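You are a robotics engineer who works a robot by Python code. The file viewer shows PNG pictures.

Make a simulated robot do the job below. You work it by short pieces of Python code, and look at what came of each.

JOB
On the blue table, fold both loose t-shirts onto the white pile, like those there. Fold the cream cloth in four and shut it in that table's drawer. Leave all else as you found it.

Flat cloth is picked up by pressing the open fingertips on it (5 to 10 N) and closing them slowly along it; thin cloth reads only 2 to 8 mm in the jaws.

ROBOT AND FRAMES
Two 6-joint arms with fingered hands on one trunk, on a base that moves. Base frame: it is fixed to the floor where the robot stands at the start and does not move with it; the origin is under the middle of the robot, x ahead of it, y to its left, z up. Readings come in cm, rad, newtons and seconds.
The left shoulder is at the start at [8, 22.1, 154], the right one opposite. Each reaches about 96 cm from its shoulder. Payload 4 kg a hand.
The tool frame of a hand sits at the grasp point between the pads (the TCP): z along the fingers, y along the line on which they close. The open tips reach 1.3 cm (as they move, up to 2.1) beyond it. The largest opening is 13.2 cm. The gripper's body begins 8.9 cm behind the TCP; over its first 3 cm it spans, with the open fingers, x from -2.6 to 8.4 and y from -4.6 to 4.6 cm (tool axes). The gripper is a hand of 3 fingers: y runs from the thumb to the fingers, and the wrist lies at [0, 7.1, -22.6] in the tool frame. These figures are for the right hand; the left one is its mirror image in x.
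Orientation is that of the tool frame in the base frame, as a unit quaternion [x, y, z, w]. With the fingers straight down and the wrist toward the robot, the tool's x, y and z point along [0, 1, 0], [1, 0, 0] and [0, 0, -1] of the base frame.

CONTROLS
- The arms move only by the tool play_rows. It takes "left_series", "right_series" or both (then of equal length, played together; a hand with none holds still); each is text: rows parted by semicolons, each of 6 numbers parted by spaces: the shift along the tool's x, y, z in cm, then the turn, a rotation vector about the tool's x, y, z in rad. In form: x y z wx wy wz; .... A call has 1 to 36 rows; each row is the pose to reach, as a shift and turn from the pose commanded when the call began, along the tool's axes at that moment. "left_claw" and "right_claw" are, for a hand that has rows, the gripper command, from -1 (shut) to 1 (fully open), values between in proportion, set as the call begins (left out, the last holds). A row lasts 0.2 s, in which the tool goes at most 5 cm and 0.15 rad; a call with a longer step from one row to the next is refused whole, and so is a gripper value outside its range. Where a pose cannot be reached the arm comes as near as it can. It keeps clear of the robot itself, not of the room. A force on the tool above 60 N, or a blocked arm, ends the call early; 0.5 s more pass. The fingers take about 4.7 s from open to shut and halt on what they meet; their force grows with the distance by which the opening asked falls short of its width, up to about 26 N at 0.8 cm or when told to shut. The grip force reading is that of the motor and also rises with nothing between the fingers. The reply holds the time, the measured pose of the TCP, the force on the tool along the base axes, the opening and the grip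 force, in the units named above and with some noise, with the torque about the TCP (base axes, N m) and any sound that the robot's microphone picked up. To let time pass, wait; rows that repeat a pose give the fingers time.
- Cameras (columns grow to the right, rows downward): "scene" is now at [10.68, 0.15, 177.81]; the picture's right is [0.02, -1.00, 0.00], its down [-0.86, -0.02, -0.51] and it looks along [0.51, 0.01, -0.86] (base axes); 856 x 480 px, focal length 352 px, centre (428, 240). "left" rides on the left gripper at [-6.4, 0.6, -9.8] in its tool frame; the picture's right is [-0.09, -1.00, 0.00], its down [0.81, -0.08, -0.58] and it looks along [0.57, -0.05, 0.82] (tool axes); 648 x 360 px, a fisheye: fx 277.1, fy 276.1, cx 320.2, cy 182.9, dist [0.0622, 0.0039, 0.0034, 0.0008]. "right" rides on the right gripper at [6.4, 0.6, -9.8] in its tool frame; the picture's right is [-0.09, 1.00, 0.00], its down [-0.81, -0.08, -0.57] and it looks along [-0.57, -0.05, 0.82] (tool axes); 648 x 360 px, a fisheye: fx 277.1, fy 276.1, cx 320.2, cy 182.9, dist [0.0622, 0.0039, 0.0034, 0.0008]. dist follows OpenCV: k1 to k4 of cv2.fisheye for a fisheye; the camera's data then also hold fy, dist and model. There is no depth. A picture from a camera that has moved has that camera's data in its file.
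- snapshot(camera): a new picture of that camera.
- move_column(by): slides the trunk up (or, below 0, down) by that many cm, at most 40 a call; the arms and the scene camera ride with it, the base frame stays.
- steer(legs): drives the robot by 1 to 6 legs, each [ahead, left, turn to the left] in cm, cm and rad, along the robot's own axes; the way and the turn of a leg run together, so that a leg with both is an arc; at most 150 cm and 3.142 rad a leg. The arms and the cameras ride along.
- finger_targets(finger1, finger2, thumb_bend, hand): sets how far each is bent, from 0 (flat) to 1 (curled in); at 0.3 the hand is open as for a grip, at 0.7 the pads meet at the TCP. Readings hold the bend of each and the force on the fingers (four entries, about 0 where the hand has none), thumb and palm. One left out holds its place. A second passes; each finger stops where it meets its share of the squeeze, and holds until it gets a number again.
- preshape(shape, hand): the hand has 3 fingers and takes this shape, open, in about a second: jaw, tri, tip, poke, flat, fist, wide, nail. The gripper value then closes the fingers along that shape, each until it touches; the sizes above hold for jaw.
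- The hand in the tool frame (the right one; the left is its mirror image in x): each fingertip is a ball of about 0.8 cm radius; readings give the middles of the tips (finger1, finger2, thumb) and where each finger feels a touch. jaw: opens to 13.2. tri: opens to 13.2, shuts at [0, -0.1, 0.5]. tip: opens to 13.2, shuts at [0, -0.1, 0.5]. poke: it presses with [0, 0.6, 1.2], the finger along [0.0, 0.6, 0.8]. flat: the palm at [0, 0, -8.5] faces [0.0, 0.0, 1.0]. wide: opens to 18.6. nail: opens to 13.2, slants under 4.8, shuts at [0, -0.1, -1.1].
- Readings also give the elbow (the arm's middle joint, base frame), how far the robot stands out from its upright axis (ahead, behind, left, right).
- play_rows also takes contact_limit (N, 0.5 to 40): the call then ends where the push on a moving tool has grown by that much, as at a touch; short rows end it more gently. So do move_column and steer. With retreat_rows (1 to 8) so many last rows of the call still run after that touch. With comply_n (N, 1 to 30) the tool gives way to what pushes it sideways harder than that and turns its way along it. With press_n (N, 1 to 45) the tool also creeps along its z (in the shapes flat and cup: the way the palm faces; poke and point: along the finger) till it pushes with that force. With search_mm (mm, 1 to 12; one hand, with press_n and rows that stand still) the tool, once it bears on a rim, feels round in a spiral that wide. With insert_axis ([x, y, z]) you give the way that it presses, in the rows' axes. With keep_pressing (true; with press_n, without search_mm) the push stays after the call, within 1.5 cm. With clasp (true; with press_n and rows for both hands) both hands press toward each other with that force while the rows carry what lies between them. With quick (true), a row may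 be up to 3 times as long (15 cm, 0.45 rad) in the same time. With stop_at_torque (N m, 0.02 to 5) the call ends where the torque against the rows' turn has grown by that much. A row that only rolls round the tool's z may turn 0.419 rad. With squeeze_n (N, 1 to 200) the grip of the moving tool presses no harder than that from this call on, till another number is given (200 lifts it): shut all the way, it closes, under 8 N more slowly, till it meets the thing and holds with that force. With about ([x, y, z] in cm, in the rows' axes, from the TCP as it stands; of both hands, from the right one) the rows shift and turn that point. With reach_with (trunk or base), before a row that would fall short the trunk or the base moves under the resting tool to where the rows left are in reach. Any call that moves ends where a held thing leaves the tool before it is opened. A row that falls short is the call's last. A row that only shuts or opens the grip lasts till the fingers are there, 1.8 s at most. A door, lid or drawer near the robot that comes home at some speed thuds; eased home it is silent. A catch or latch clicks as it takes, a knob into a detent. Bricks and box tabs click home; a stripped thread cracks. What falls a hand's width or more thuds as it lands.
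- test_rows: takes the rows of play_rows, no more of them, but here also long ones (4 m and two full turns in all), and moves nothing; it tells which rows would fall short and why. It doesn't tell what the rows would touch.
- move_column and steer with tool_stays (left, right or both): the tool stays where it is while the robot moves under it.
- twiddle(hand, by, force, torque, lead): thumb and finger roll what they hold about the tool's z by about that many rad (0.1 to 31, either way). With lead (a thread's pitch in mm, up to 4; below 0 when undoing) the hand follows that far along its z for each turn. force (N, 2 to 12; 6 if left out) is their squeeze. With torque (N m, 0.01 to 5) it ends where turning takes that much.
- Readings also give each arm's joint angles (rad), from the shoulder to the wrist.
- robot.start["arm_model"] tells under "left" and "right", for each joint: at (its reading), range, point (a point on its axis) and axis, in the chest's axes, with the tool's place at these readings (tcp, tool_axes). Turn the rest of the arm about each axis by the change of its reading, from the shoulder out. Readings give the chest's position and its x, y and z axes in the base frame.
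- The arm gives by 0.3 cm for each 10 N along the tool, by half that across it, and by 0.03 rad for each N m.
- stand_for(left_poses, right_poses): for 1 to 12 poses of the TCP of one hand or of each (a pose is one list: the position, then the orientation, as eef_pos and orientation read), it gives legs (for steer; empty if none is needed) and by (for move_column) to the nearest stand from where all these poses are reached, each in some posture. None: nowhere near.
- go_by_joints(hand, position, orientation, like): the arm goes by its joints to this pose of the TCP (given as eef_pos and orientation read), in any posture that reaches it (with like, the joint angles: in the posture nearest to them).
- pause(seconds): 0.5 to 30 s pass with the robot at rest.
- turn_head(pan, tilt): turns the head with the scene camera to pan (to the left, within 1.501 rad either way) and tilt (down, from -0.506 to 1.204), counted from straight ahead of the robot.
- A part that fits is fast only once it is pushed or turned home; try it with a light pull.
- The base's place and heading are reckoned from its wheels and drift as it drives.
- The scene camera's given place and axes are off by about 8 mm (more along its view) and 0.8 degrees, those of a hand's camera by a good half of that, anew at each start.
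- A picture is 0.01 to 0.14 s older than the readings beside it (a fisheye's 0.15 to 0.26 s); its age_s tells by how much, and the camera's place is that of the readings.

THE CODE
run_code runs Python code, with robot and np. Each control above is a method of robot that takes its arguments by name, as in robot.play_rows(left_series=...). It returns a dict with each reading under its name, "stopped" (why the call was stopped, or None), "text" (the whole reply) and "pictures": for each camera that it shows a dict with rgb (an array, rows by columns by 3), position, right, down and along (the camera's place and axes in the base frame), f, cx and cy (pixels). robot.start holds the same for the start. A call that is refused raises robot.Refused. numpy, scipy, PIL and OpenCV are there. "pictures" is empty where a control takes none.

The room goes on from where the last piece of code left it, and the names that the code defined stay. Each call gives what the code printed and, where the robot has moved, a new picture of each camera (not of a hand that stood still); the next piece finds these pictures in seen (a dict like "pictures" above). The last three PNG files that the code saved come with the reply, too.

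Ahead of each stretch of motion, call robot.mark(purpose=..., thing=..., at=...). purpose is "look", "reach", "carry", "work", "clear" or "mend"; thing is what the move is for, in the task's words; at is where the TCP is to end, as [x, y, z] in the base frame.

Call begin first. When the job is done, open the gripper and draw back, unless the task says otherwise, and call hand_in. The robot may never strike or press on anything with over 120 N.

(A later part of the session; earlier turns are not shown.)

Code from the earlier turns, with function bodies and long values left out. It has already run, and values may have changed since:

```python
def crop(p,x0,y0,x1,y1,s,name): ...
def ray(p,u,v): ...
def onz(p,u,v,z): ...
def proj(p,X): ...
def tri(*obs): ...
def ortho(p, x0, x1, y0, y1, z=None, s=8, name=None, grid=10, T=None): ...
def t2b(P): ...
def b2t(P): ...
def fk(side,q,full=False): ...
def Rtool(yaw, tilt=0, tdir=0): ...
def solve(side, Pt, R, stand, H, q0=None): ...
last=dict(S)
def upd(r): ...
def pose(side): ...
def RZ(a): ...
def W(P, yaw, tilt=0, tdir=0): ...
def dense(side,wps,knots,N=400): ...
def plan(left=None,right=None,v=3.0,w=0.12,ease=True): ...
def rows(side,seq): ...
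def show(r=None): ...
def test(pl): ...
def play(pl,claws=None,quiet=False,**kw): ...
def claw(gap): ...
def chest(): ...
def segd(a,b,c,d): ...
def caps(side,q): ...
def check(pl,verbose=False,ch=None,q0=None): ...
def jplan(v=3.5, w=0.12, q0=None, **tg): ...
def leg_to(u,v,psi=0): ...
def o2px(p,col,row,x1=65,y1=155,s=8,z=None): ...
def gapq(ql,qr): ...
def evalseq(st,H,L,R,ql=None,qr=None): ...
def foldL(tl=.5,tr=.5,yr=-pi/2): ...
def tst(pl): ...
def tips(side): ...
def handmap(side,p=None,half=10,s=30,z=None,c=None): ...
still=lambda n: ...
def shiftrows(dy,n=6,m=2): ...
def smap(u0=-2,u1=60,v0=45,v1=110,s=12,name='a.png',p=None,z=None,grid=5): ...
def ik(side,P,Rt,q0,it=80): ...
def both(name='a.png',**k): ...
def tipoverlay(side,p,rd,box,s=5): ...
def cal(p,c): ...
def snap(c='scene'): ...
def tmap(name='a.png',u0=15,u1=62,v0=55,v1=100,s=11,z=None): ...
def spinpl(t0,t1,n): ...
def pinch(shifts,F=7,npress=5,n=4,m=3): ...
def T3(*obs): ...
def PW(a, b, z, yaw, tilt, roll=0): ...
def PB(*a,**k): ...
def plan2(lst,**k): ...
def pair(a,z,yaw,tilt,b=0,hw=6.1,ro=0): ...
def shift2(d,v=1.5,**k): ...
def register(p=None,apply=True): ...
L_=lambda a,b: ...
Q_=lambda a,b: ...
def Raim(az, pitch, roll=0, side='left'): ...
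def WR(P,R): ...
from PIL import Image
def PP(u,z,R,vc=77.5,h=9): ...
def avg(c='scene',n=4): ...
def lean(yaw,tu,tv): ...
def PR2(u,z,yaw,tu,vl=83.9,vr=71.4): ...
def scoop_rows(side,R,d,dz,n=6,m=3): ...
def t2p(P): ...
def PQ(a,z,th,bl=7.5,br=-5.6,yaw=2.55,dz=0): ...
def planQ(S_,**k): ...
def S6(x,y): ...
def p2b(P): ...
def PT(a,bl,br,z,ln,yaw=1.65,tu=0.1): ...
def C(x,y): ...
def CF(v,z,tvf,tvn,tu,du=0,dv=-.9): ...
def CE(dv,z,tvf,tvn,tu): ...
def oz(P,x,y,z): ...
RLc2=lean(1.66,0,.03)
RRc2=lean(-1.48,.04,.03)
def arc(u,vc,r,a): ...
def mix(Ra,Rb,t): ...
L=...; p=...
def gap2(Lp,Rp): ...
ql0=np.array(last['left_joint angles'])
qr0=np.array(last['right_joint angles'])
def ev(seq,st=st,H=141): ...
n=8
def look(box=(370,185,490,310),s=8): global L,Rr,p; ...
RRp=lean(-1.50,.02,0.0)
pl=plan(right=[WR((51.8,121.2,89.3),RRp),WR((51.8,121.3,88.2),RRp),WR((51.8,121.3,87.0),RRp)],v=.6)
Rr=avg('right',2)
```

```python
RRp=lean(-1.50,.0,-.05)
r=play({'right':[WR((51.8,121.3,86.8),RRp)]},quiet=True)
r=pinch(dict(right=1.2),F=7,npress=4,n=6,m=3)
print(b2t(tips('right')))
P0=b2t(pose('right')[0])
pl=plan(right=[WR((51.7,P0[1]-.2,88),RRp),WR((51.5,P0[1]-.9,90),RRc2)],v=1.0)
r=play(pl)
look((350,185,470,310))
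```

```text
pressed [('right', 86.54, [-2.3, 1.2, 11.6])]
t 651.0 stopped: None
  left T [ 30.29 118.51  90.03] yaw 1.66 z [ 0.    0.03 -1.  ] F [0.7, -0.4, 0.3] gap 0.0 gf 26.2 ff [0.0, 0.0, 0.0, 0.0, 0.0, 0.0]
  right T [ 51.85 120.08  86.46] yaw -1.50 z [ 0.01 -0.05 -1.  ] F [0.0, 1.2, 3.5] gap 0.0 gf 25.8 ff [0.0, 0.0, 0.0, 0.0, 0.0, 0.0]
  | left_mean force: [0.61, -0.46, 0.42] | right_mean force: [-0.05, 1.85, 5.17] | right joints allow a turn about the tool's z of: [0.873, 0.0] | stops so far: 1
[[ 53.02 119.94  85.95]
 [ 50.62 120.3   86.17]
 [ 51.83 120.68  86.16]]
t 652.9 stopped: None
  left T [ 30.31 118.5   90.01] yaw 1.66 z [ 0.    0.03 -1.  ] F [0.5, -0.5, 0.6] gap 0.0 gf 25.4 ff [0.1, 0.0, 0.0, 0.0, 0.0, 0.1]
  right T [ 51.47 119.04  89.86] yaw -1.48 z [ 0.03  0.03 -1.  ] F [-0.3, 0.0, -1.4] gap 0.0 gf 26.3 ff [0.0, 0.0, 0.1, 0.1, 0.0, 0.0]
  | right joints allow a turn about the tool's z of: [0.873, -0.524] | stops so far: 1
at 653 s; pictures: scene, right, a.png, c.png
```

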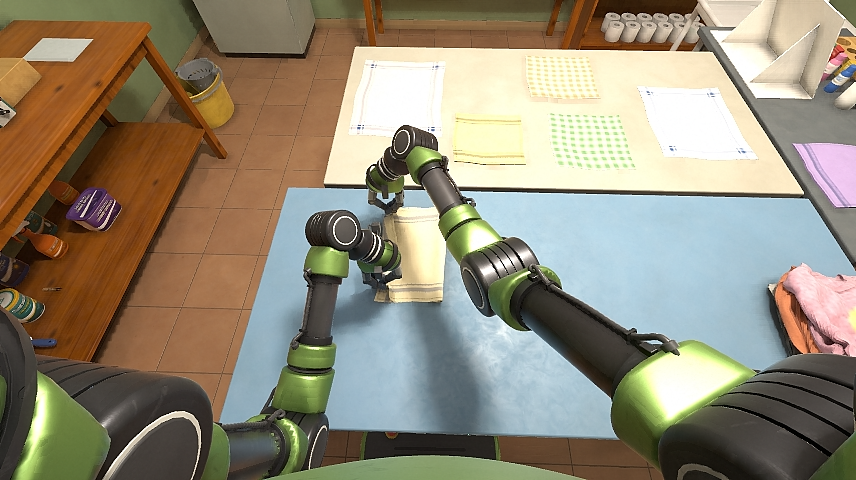

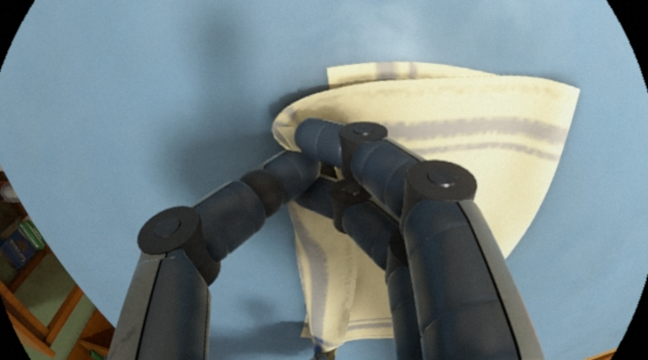

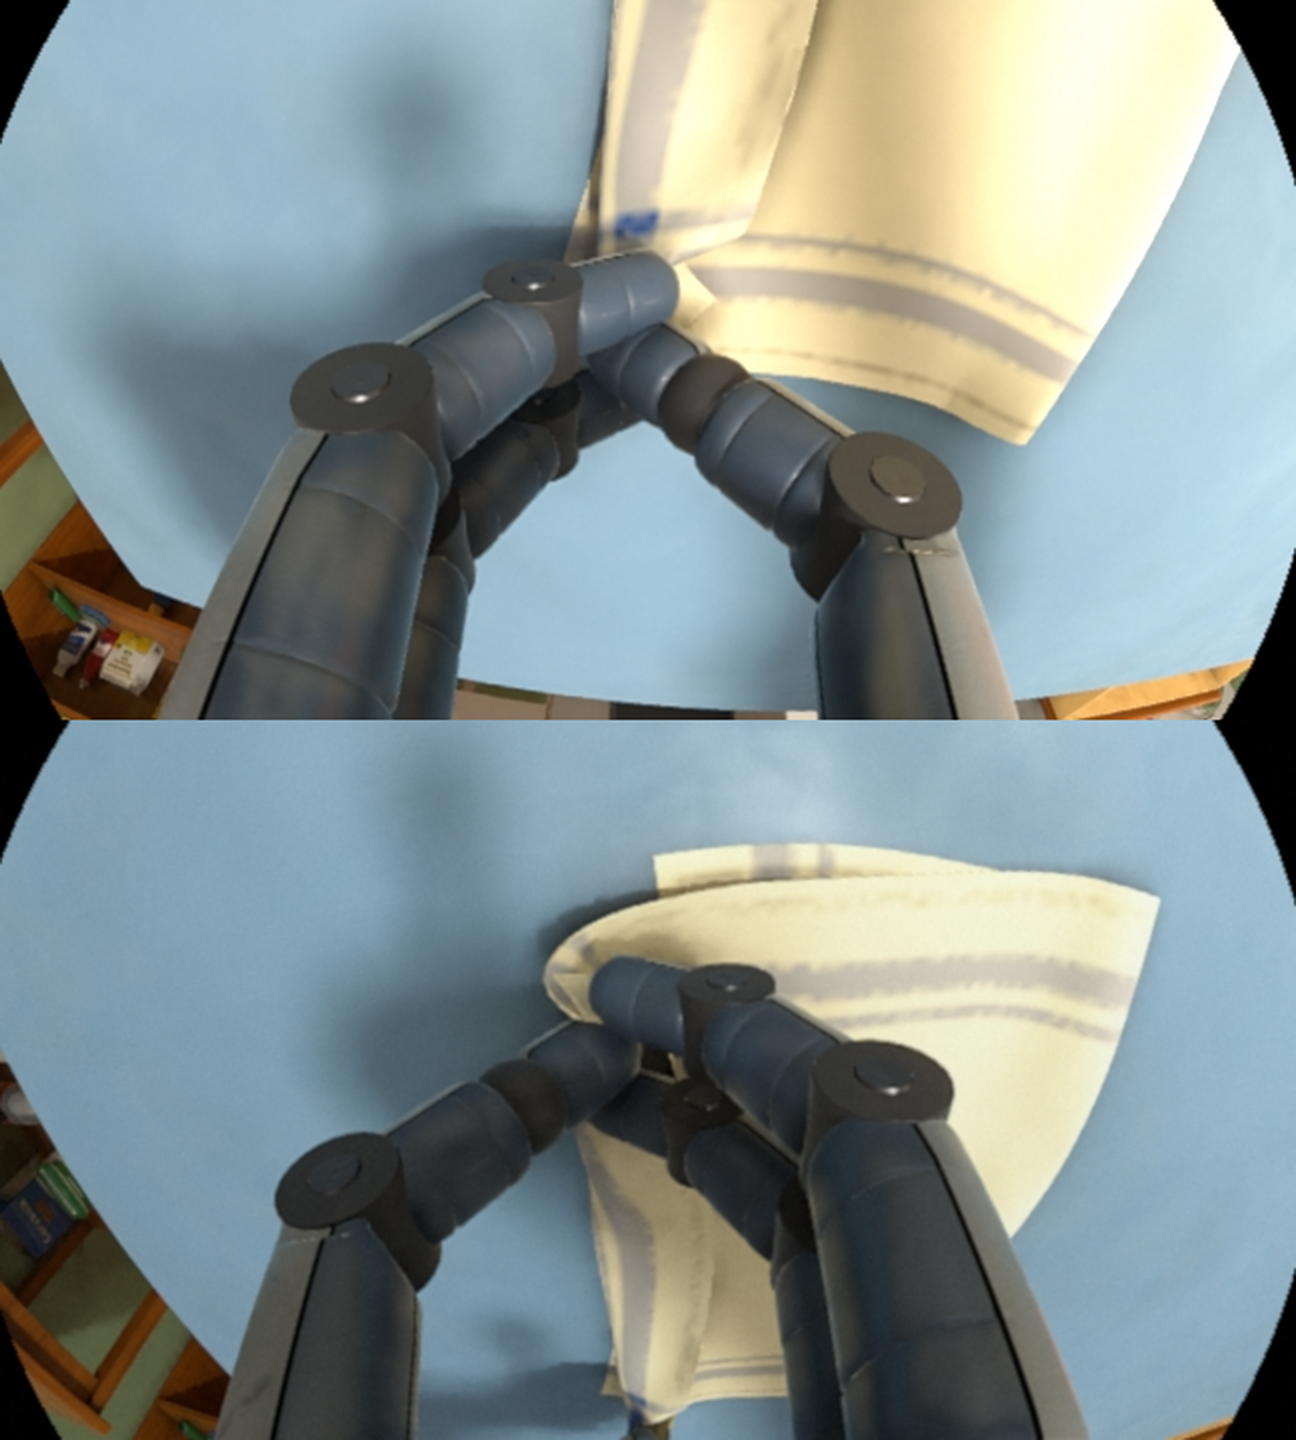

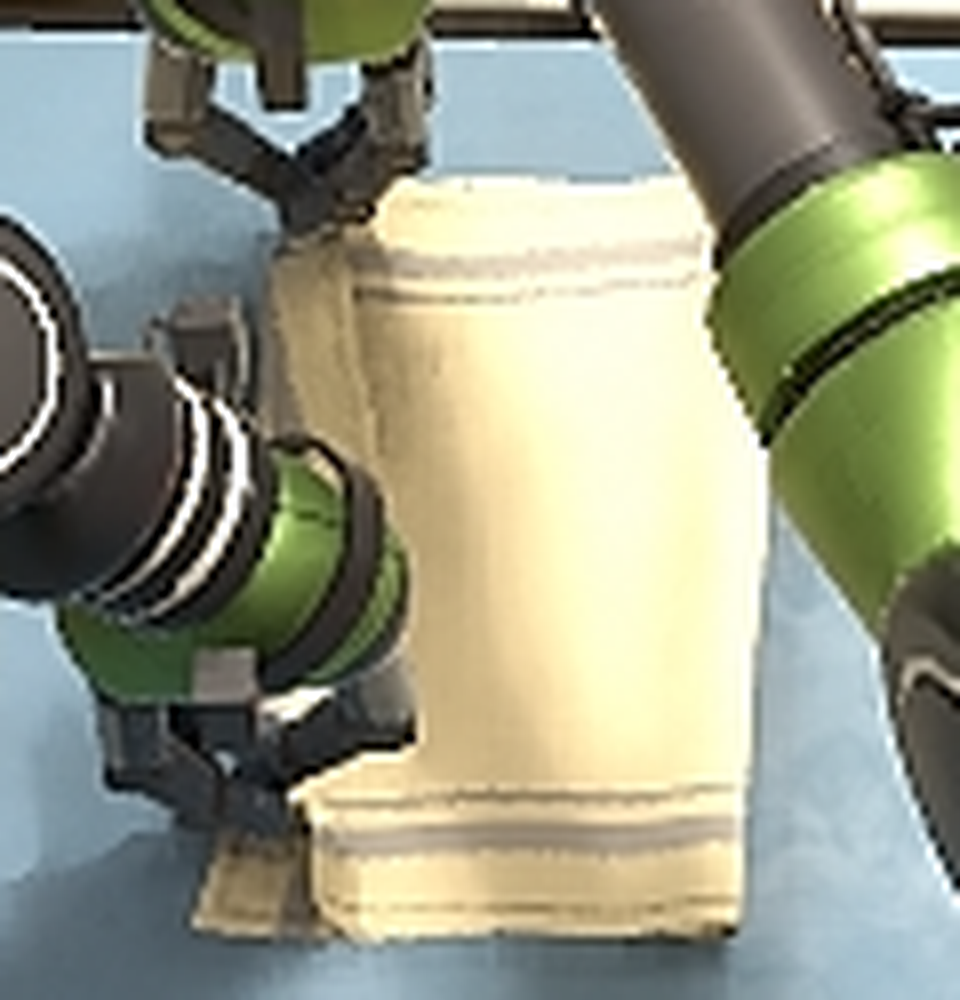

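```python
Lw=[WR(arc(30.3,103.3,r_,a),lean(1.66,0,tv)) for a,r_,tv in((35,15,0),(60,14.6,-.05),(90,14.4,-.12),(120,14.8,-.2),(148,16,-.27),(170,17.6,-.3))]+[WR((30.3,85.3,87.2),lean(1.66,0,-.3))]
Rw=[WR(arc(51.6,103,r_,a),lean(-1.48,.05,tv)) for a,r_,tv in((35,16,.03),(60,15.6,.03),(90,15.4,.03),(120,15.6,.03),(148,16.6,.03),(170,18.2,.03))]+[WR((51.7,84.2,87.2),lean(-1.48,.05,.03))]
pl=plan(left=Lw,right=Rw,v=2.4)
check(pl)
if tst(pl):
    robot.mark(purpose='mend',thing='cream cloth',at=[float(x) for x in Lw[-1][0]])
    r=play(pl)
    look((370,175,560,320),6)
```

```text
left rows 22 maxerr 0.01@0 margins [1.15 1.11 0.43 2.1  0.19 0.59] qend [-0.72  0.21  0.    1.51  0.76 -1.05  2.23] maxdq 0.07
right rows 22 maxerr 0.02@21 margins [1.43 1.44 0.86 2.09 0.13 1.06] qend [ 0.15  0.53  0.    1.12  0.73 -1.74  1.41] maxdq 0.10
arm gap min 3.4@14
['every row is in reach']
t 658.7 stopped: None
  left T [30.22 85.25 87.19] yaw 1.66 z [-0.   -0.29 -0.96] F [0.3, -0.4, 1.4] gap 0.0 gf 26.9 ff [0.0, 0.0, 0.0, 0.1, 0.1, 0.0]
  right T [51.73 84.21 87.25] yaw -1.47 z [ 0.05  0.03 -1.  ] F [-0.3, 0.0, -0.3] gap 0.0 gf 25.9 ff [0.0, 0.0, 0.1, 0.0, 0.0, 0.1]
  | left joints allow a turn about the tool's z of: [1.745, -0.524] | right joints allow a turn about the tool's z of: [1.571, -0.524] | stops so far: 1
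at 659 s; pictures: scene, right, left, a.png, c.png
```

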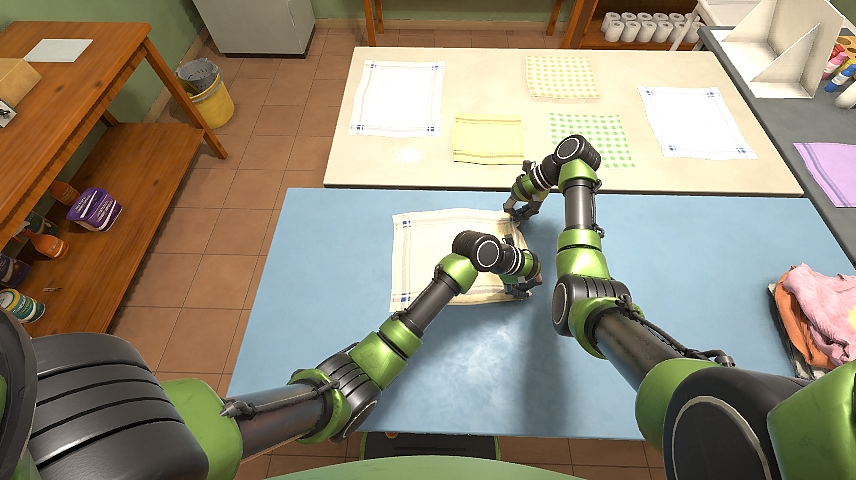

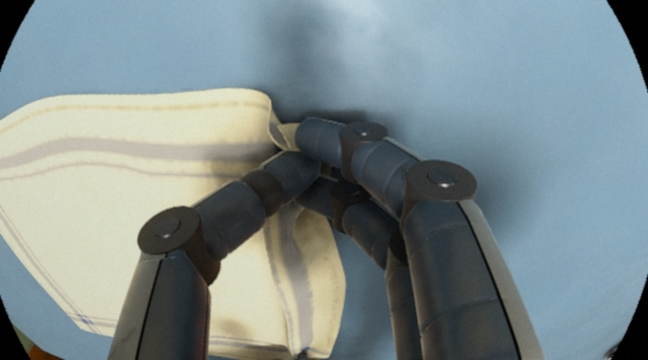

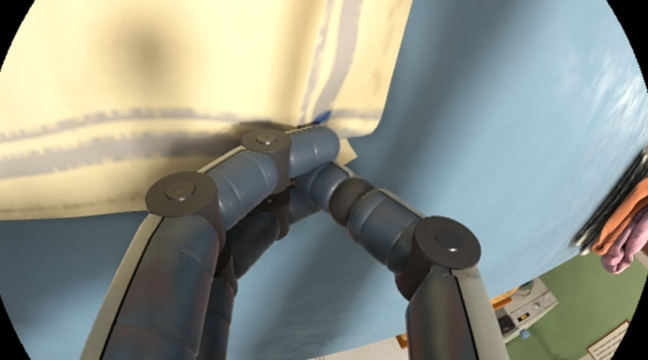

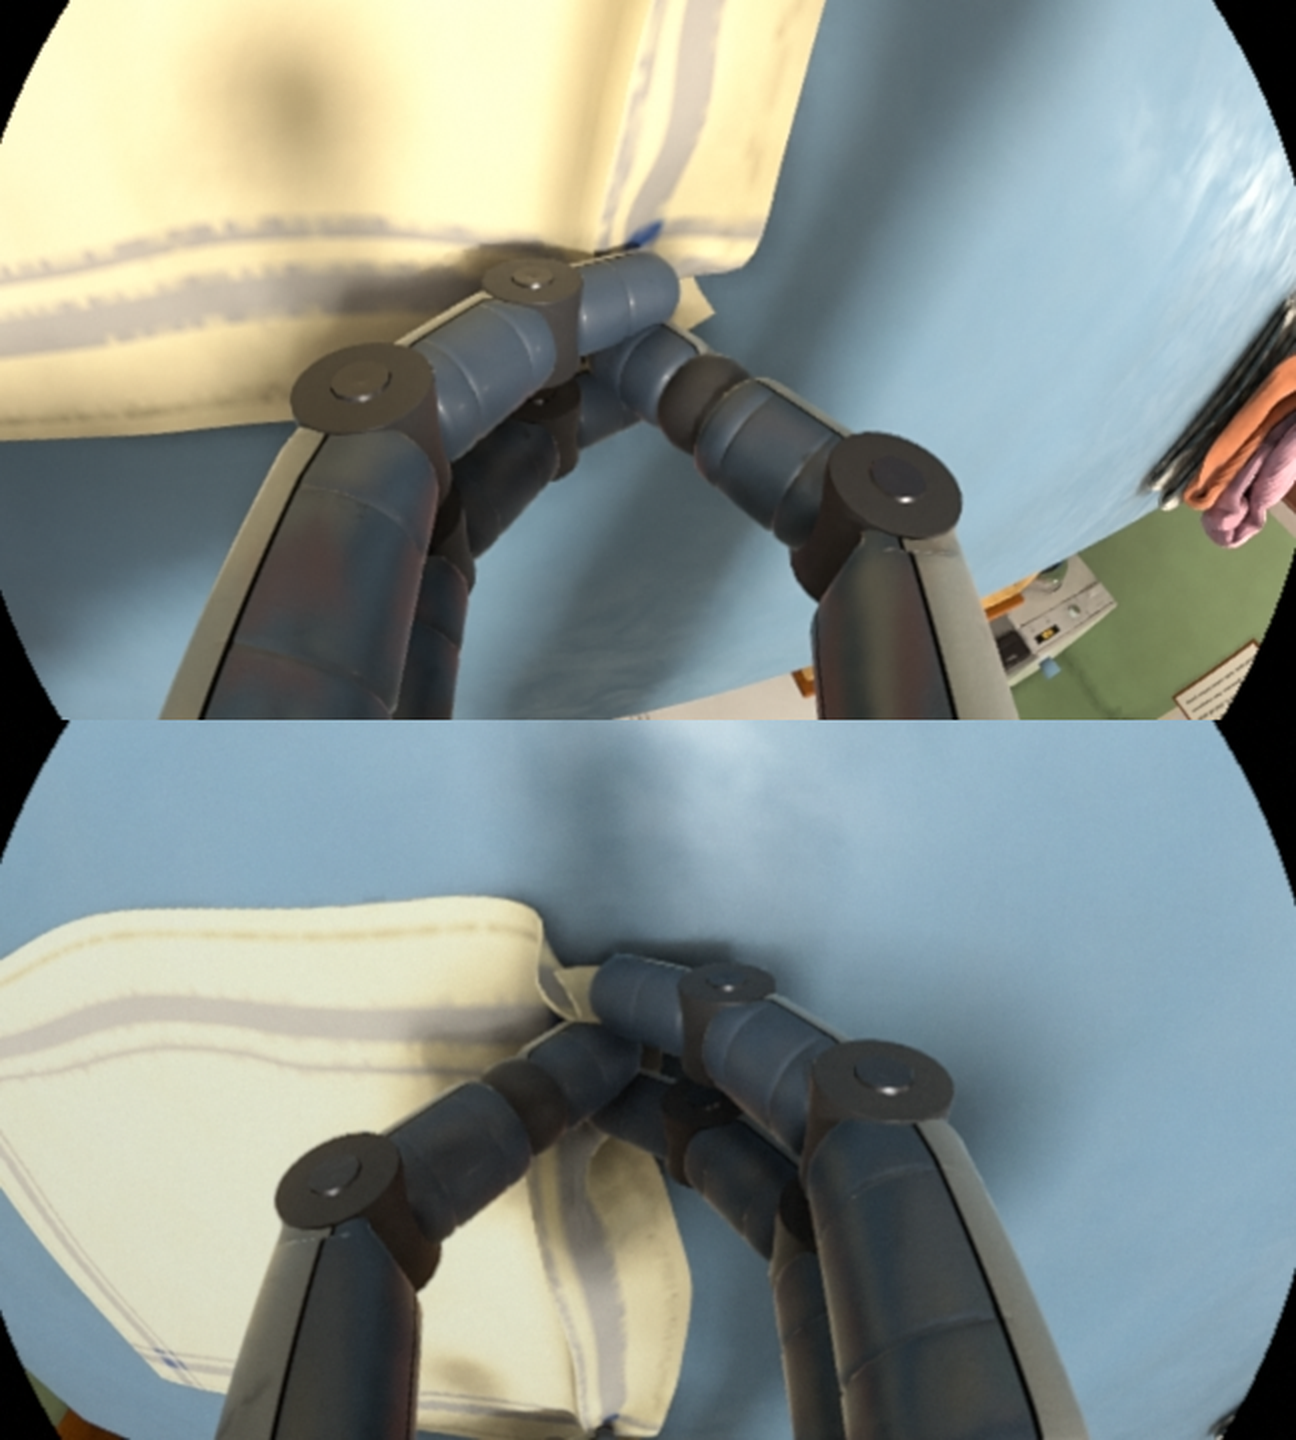

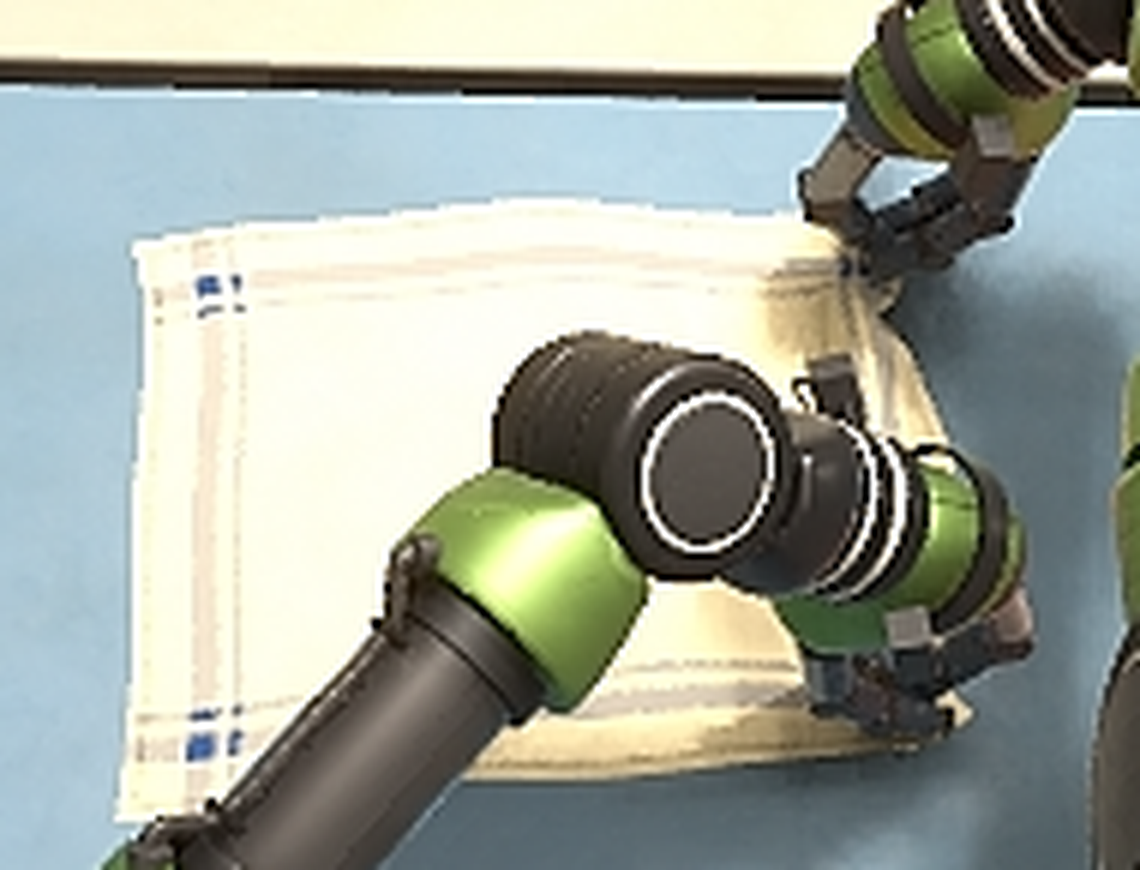

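```python
robot.mark(purpose='reach',thing='cream cloth',at=[float(x) for x in t2b(np.array([30.0,98.7,93]))])
RLm=lean(1.60,0,-.06);RRm=lean(-1.54,.02,0)
n=5
pl={'left':[WR((30.25,85.3-1.2*(i+1)/n,87.2+.6*(i+1)/n),lean(1.66,0,-.3)) for i in range(n)],'right':[WR((51.7,84.2-1.2*(i+1)/n,87.25+.6*(i+1)/n),lean(-1.48,.05,.03)) for i in range(n)]}
r=play(pl,claws=dict(left=claw(4.2),right=claw(4.2)),quiet=True)
pl=plan(left=[WR((30.2,84.2,91.5),lean(1.66,0,-.3)),WR((30.0,90,94),lean(1.63,0,-.22)),WR((29.8,98.7,94),RLm)],right=[WR((51.7,83.2,91.5),lean(-1.48,.05,.03)),WR((51.7,89,94),RRm),WR((51.7,98.3,94),RRm)],v=3)
check(pl)
if tst(pl):
    r=play(pl)
    look((370,175,560,320),6)
```

```text
left rows 9 maxerr 0.01@8 margins [1.13 1.28 0.66 2.13 0.45 0.65] qend [-0.56  0.13  0.    1.9   0.61 -1.55  2.3 ] maxdq 0.09
right rows 9 maxerr 0.01@0 margins [1.7  1.61 1.12 2.12 0.16 1.2 ] qend [-0.12  0.55  0.    1.29  0.7  -1.71  1.8 ] maxdq 0.09
arm gap min 2.9@2
['every row is in reach']
t 662.5 stopped: None
  left T [29.74 98.78 93.95] yaw 1.60 z [ 0.   -0.06 -1.  ] F [0.6, -0.3, 0.4] gap 4.07 gf 0.1 ff [0.0, 0.0, 0.0, 0.0, 0.0, 0.0]
  right T [51.62 98.36 93.94] yaw -1.54 z [ 0.02 -0.01 -1.  ] F [0.0, -0.2, 0.0] gap 4.22 gf 0.1 ff [0.0, 0.1, 0.0, 0.0, 0.1, 0.0]
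  | left joints allow a turn about the tool's z of: [0.698, -0.698] | right joints allow a turn about the tool's z of: [1.222, -0.524] | stops so far: 1
at 663 s; pictures: scene, right, left, a.png, c.png
```

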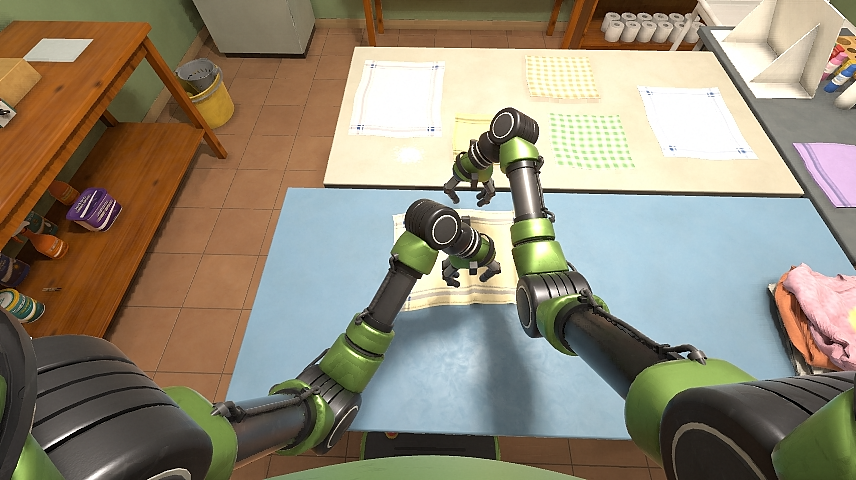

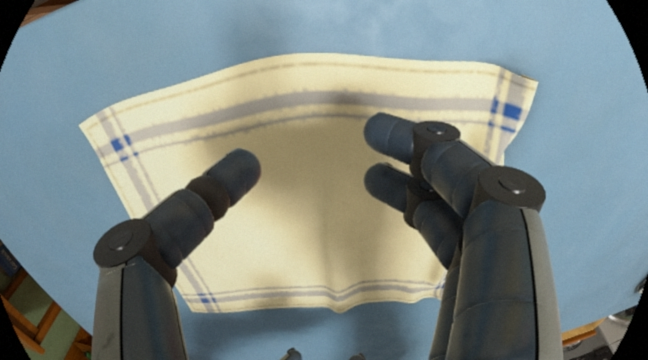

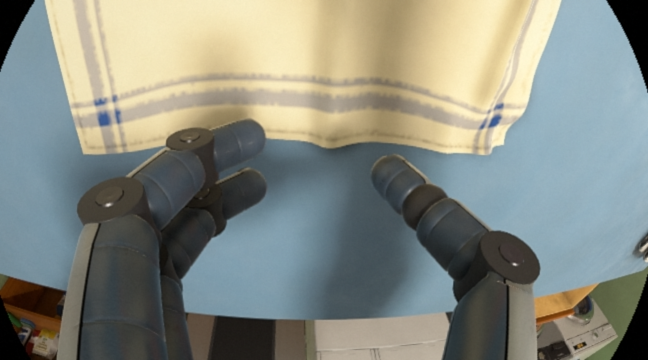

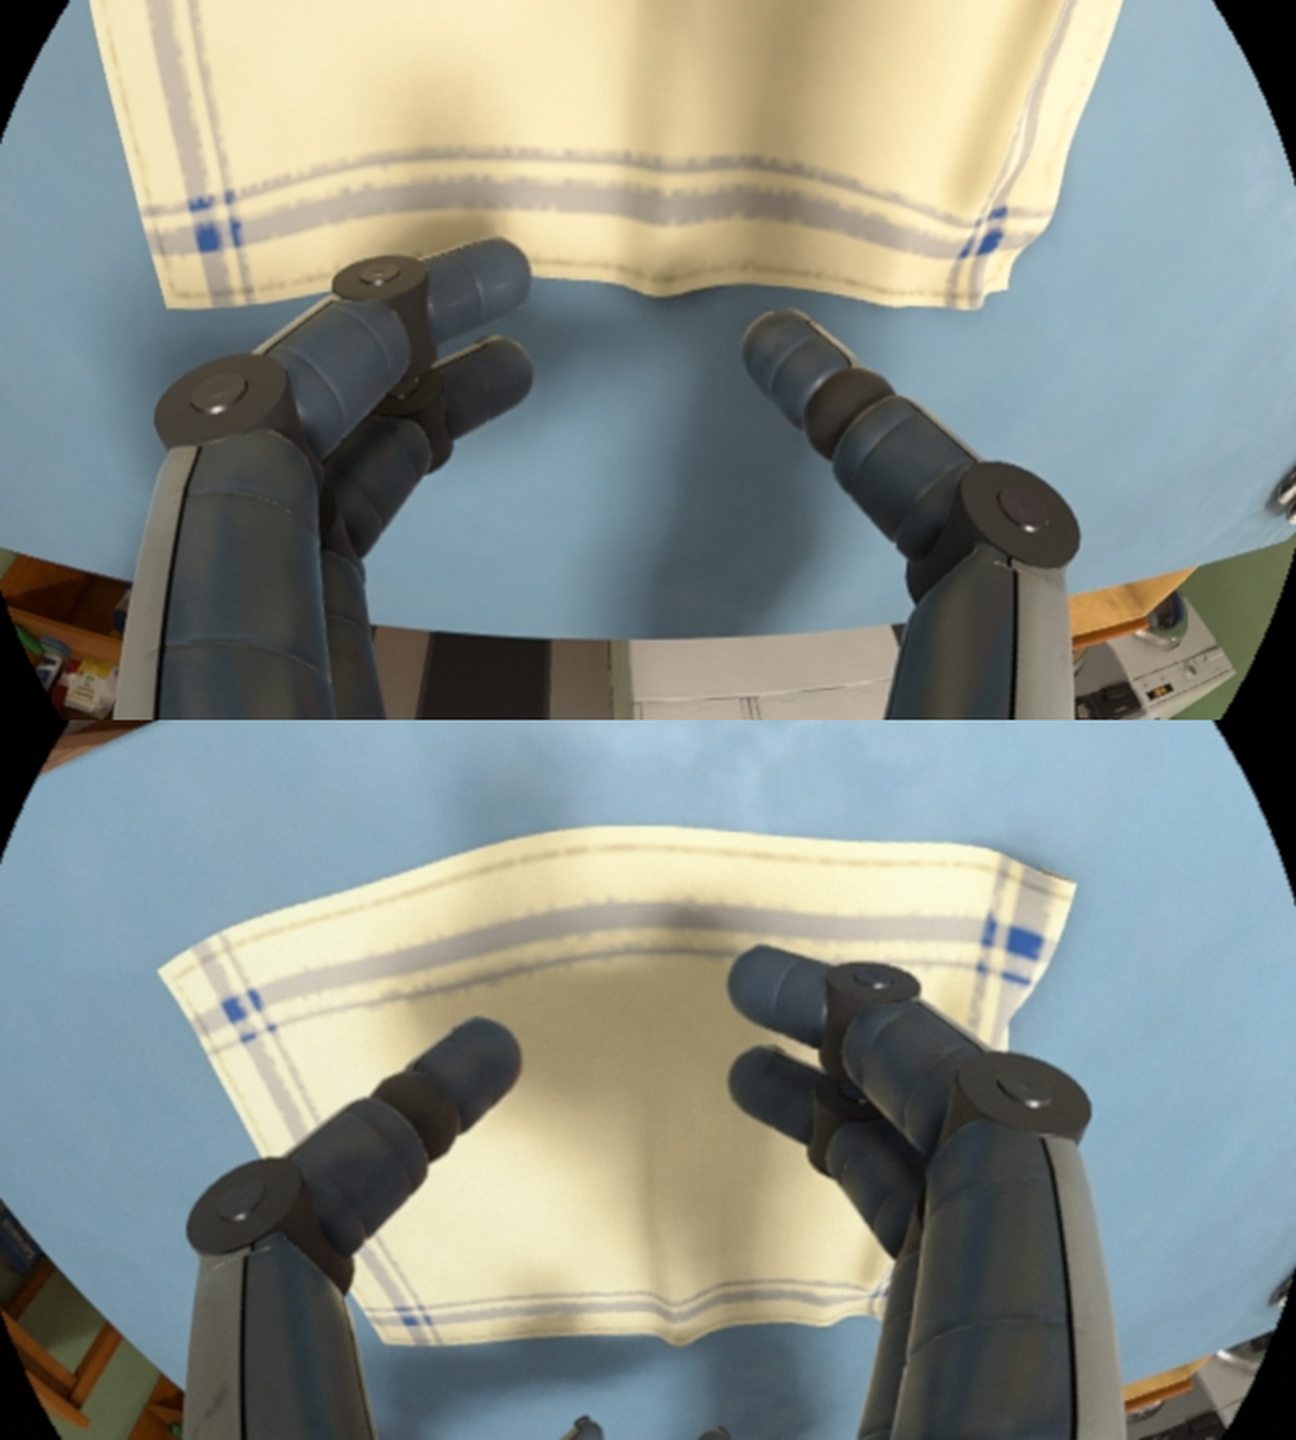

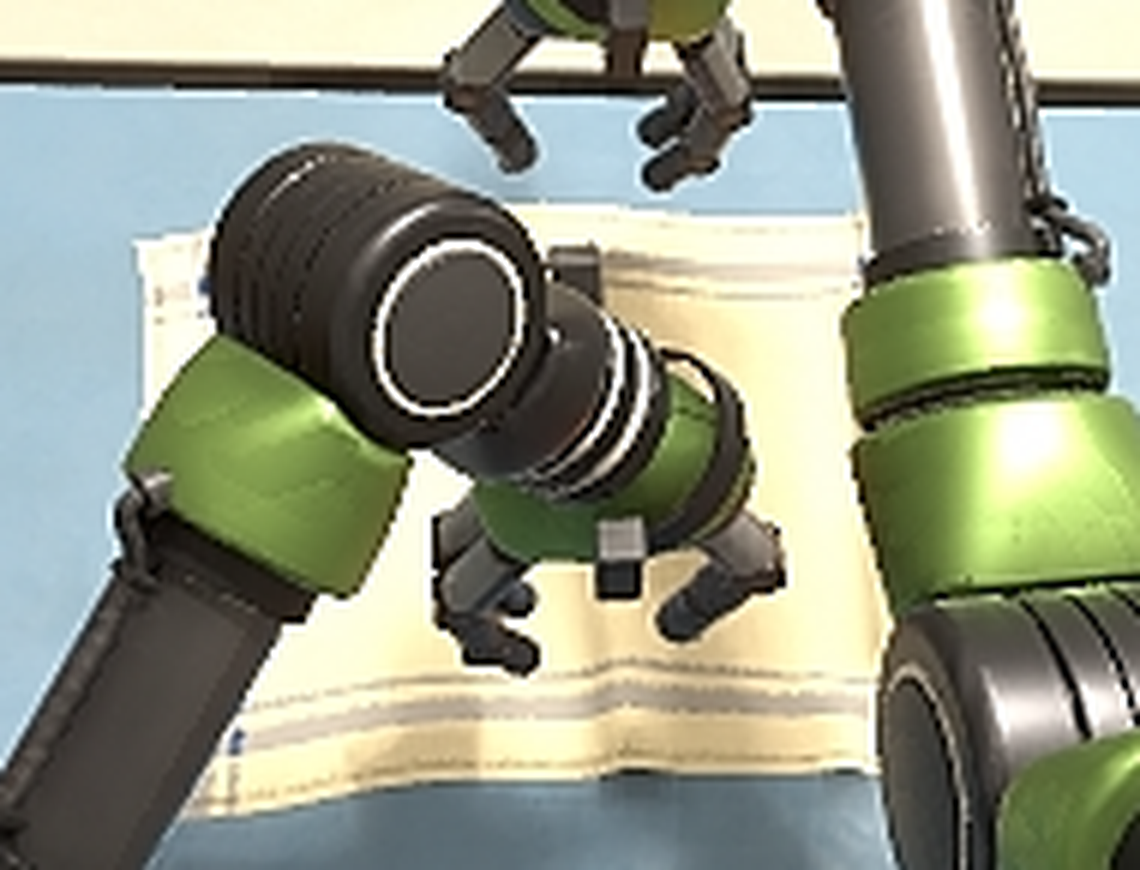

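```python
A=ortho(L,20,62,76,122,s=20,T=t2b,z=85.55,grid=2)
B=ortho(Rr,20,62,76,122,s=20,T=t2b,z=85.55,grid=2)
Image.fromarray(np.hstack([A,B])).save('a.png')
for nm,P,pts,z in [('L',L,[(208,237),(237,232),(990,242),(968,250),(166,307),(1008,289),(660,297),(560,277),(760,286)],85.5),('R',Rr,[(234,1008-720),(259,1000-720),(1024,941-720),(990,932-720),(158,972-720),(1076,884-720),(640,825-720)],85.5)]:
    print(nm,[oz(P,x/2,y/2,z).tolist() for x,y in pts])
X,e=tri((L,660/2,297/2),(Rr,680/2,(1346-720)/2));print(b2t(X),e)
X,e=tri((L,208/2,237/2),(Rr,410/2,(1321-720)/2));print(b2t(X),e)
X,e=tri((L,166/2,307/2),(Rr,384/2,(1343-720)/2));print(b2t(X),e)
Image.fromarray(Rr['rgb'][50:180,450:570].astype(np.uint8)).resize((960,1040),Image.LANCZOS).save('b.png')
```

```text
L [[28.0, 114.5, 85.5], [28.2, 113.0, 85.5], [30.5, 84.0, 85.5], [30.0, 84.9, 85.5], [24.8, 117.7, 85.5], [28.6, 82.0, 85.5], [26.5, 96.9, 85.5], [27.0, 100.6, 85.5], [27.3, 93.3, 85.5]]
R [[50.2, 115.1, 85.5], [50.4, 113.6, 85.5], [51.0, 82.9, 85.5], [51.3, 84.7, 85.5], [52.4, 118.6, 85.5], [53.5, 81.0, 85.5], [55.1, 97.7, 85.5]]
[27.14 97.08 86.79] [0.069432187934786, 0.06943218793477493]
[ 28.14 114.1   85.74] [0.12449029577645099, 0.12449029577644069]
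[ 24.97 117.32  85.73] [0.13204272480007015, 0.13204272480007054]
at 663 s; pictures: a.png, b.png
```

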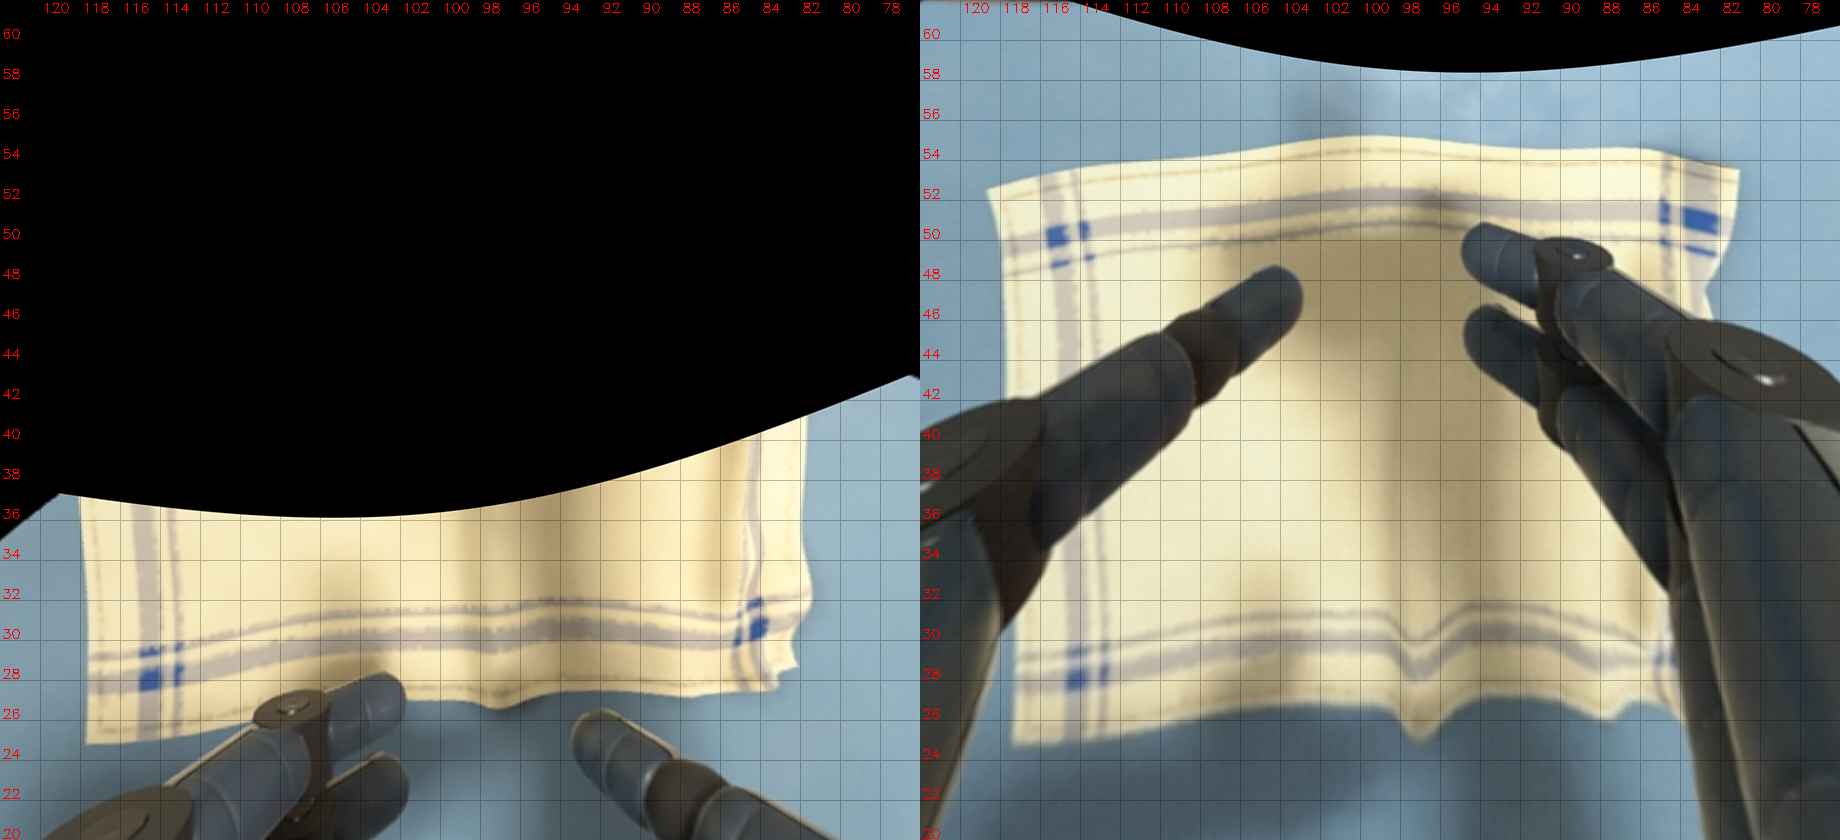

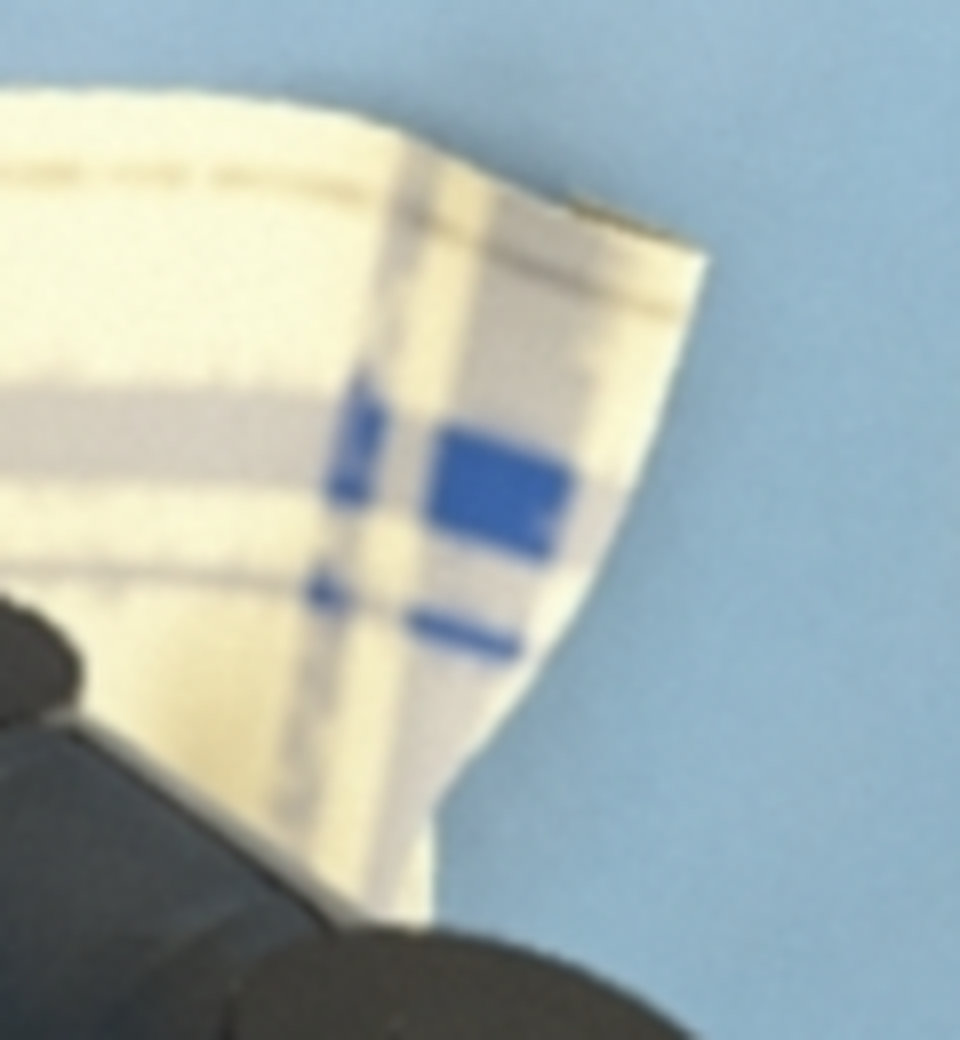

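```python
RLm=lean(1.58,0,-.01);RRm=lean(-1.56,.01,-.03)
pl=plan(left=[WR((29.7,98.55,87.1),RLm)],right=[WR((52.4,98.95,87.1),RRm)],v=2.2)
check(pl)
robot.mark(purpose='reach',thing='cream cloth',at=[float(x) for x in pl['left'][-1][0]])
r=play(pl,quiet=True);print(b2t(tips('left')),b2t(tips('right')))
robot.mark(purpose='work',thing='cream cloth',at=[float(x) for x in t2b(np.array([29.9,98.6,90.5]))])
r=pinch(dict(left=0,right=0),F=8,npress=5,n=7,m=3)
pl=plan(left=[WR((29.9,98.6,88),RLm),WR((30.0,98.7,91),lean(1.58,0,-.04))],right=[WR((52.2,98.95,88),RRm),WR((52.1,99,91),RRm)],v=1.0)
r=play(pl)
look((370,175,560,320),6)
```

```text
left rows 6 maxerr 0.02@0 margins [1.28 1.25 0.68 2.26 0.47 0.71] qend [-0.59  0.1   0.    1.74  0.58 -1.42  2.2 ] maxdq 0.04
right rows 6 maxerr 0.01@5 margins [1.73 1.6  1.03 2.17 0.32 1.21] qend [-0.14  0.57  0.    1.07  0.66 -1.54  1.71] maxdq 0.05
arm gap min 3.4@2
[[ 30.84 101.4   86.7 ]
 [ 28.43 101.47  86.6 ]
 [ 29.8   95.51  86.81]] [[ 53.71  96.04  86.7 ]
 [ 51.32  96.04  86.78]
 [ 52.42 101.96  86.72]]
pressed [('left', 86.48, [0.1, -0.1, 8.4]), ('right', 86.5, [-1.8, -0.2, 8.1])]
t 670.6 stopped: None
  left T [29.78 98.49 86.51] yaw 1.58 z [ 0.   -0.02 -1.  ] F [2.3, -0.2, 7.2] gap 0.0 gf 26.6 ff [0.0, 0.0, 0.0, 0.0, 0.1, 0.0]
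  right T [52.5  99.04 86.44] yaw -1.56 z [ 0.01 -0.03 -1.  ] F [-1.0, -0.6, 8.2] gap 0.0 gf 25.6 ff [0.0, 0.0, 0.1, 0.1, 0.0, 0.0]
  | left_mean force: [2.34, -0.02, 7.24] | right_mean force: [-1.56, -0.32, 7.47] | left joints allow a turn about the tool's z of: [1.047, -0.698] | right joints allow a turn about the tool's z of: [1.222, -1.047] | stops so far: 1
t 672.5 stopped: None
  left T [29.91 98.7  90.56] yaw 1.58 z [-0.   -0.03 -1.  ] F [0.7, -0.3, 0.6] gap 0.0 gf 26.0 ff [0.1, 0.0, 0.1, 0.0, 0.1, 0.0]
  right T [52.08 98.99 90.57] yaw -1.56 z [ 0.01 -0.03 -1.  ] F [-0.5, -0.3, -0.6] gap 0.0 gf 26.2 ff [0.0, 0.0, 0.0, 0.0, 0.1, 0.0]
  | left joints allow a turn about the tool's z of: [0.873, -0.698] | right joints allow a turn about the tool's z of: [1.222, -0.873] | stops so far: 1
at 672 s; pictures: scene, right, left, a.png, c.png
```

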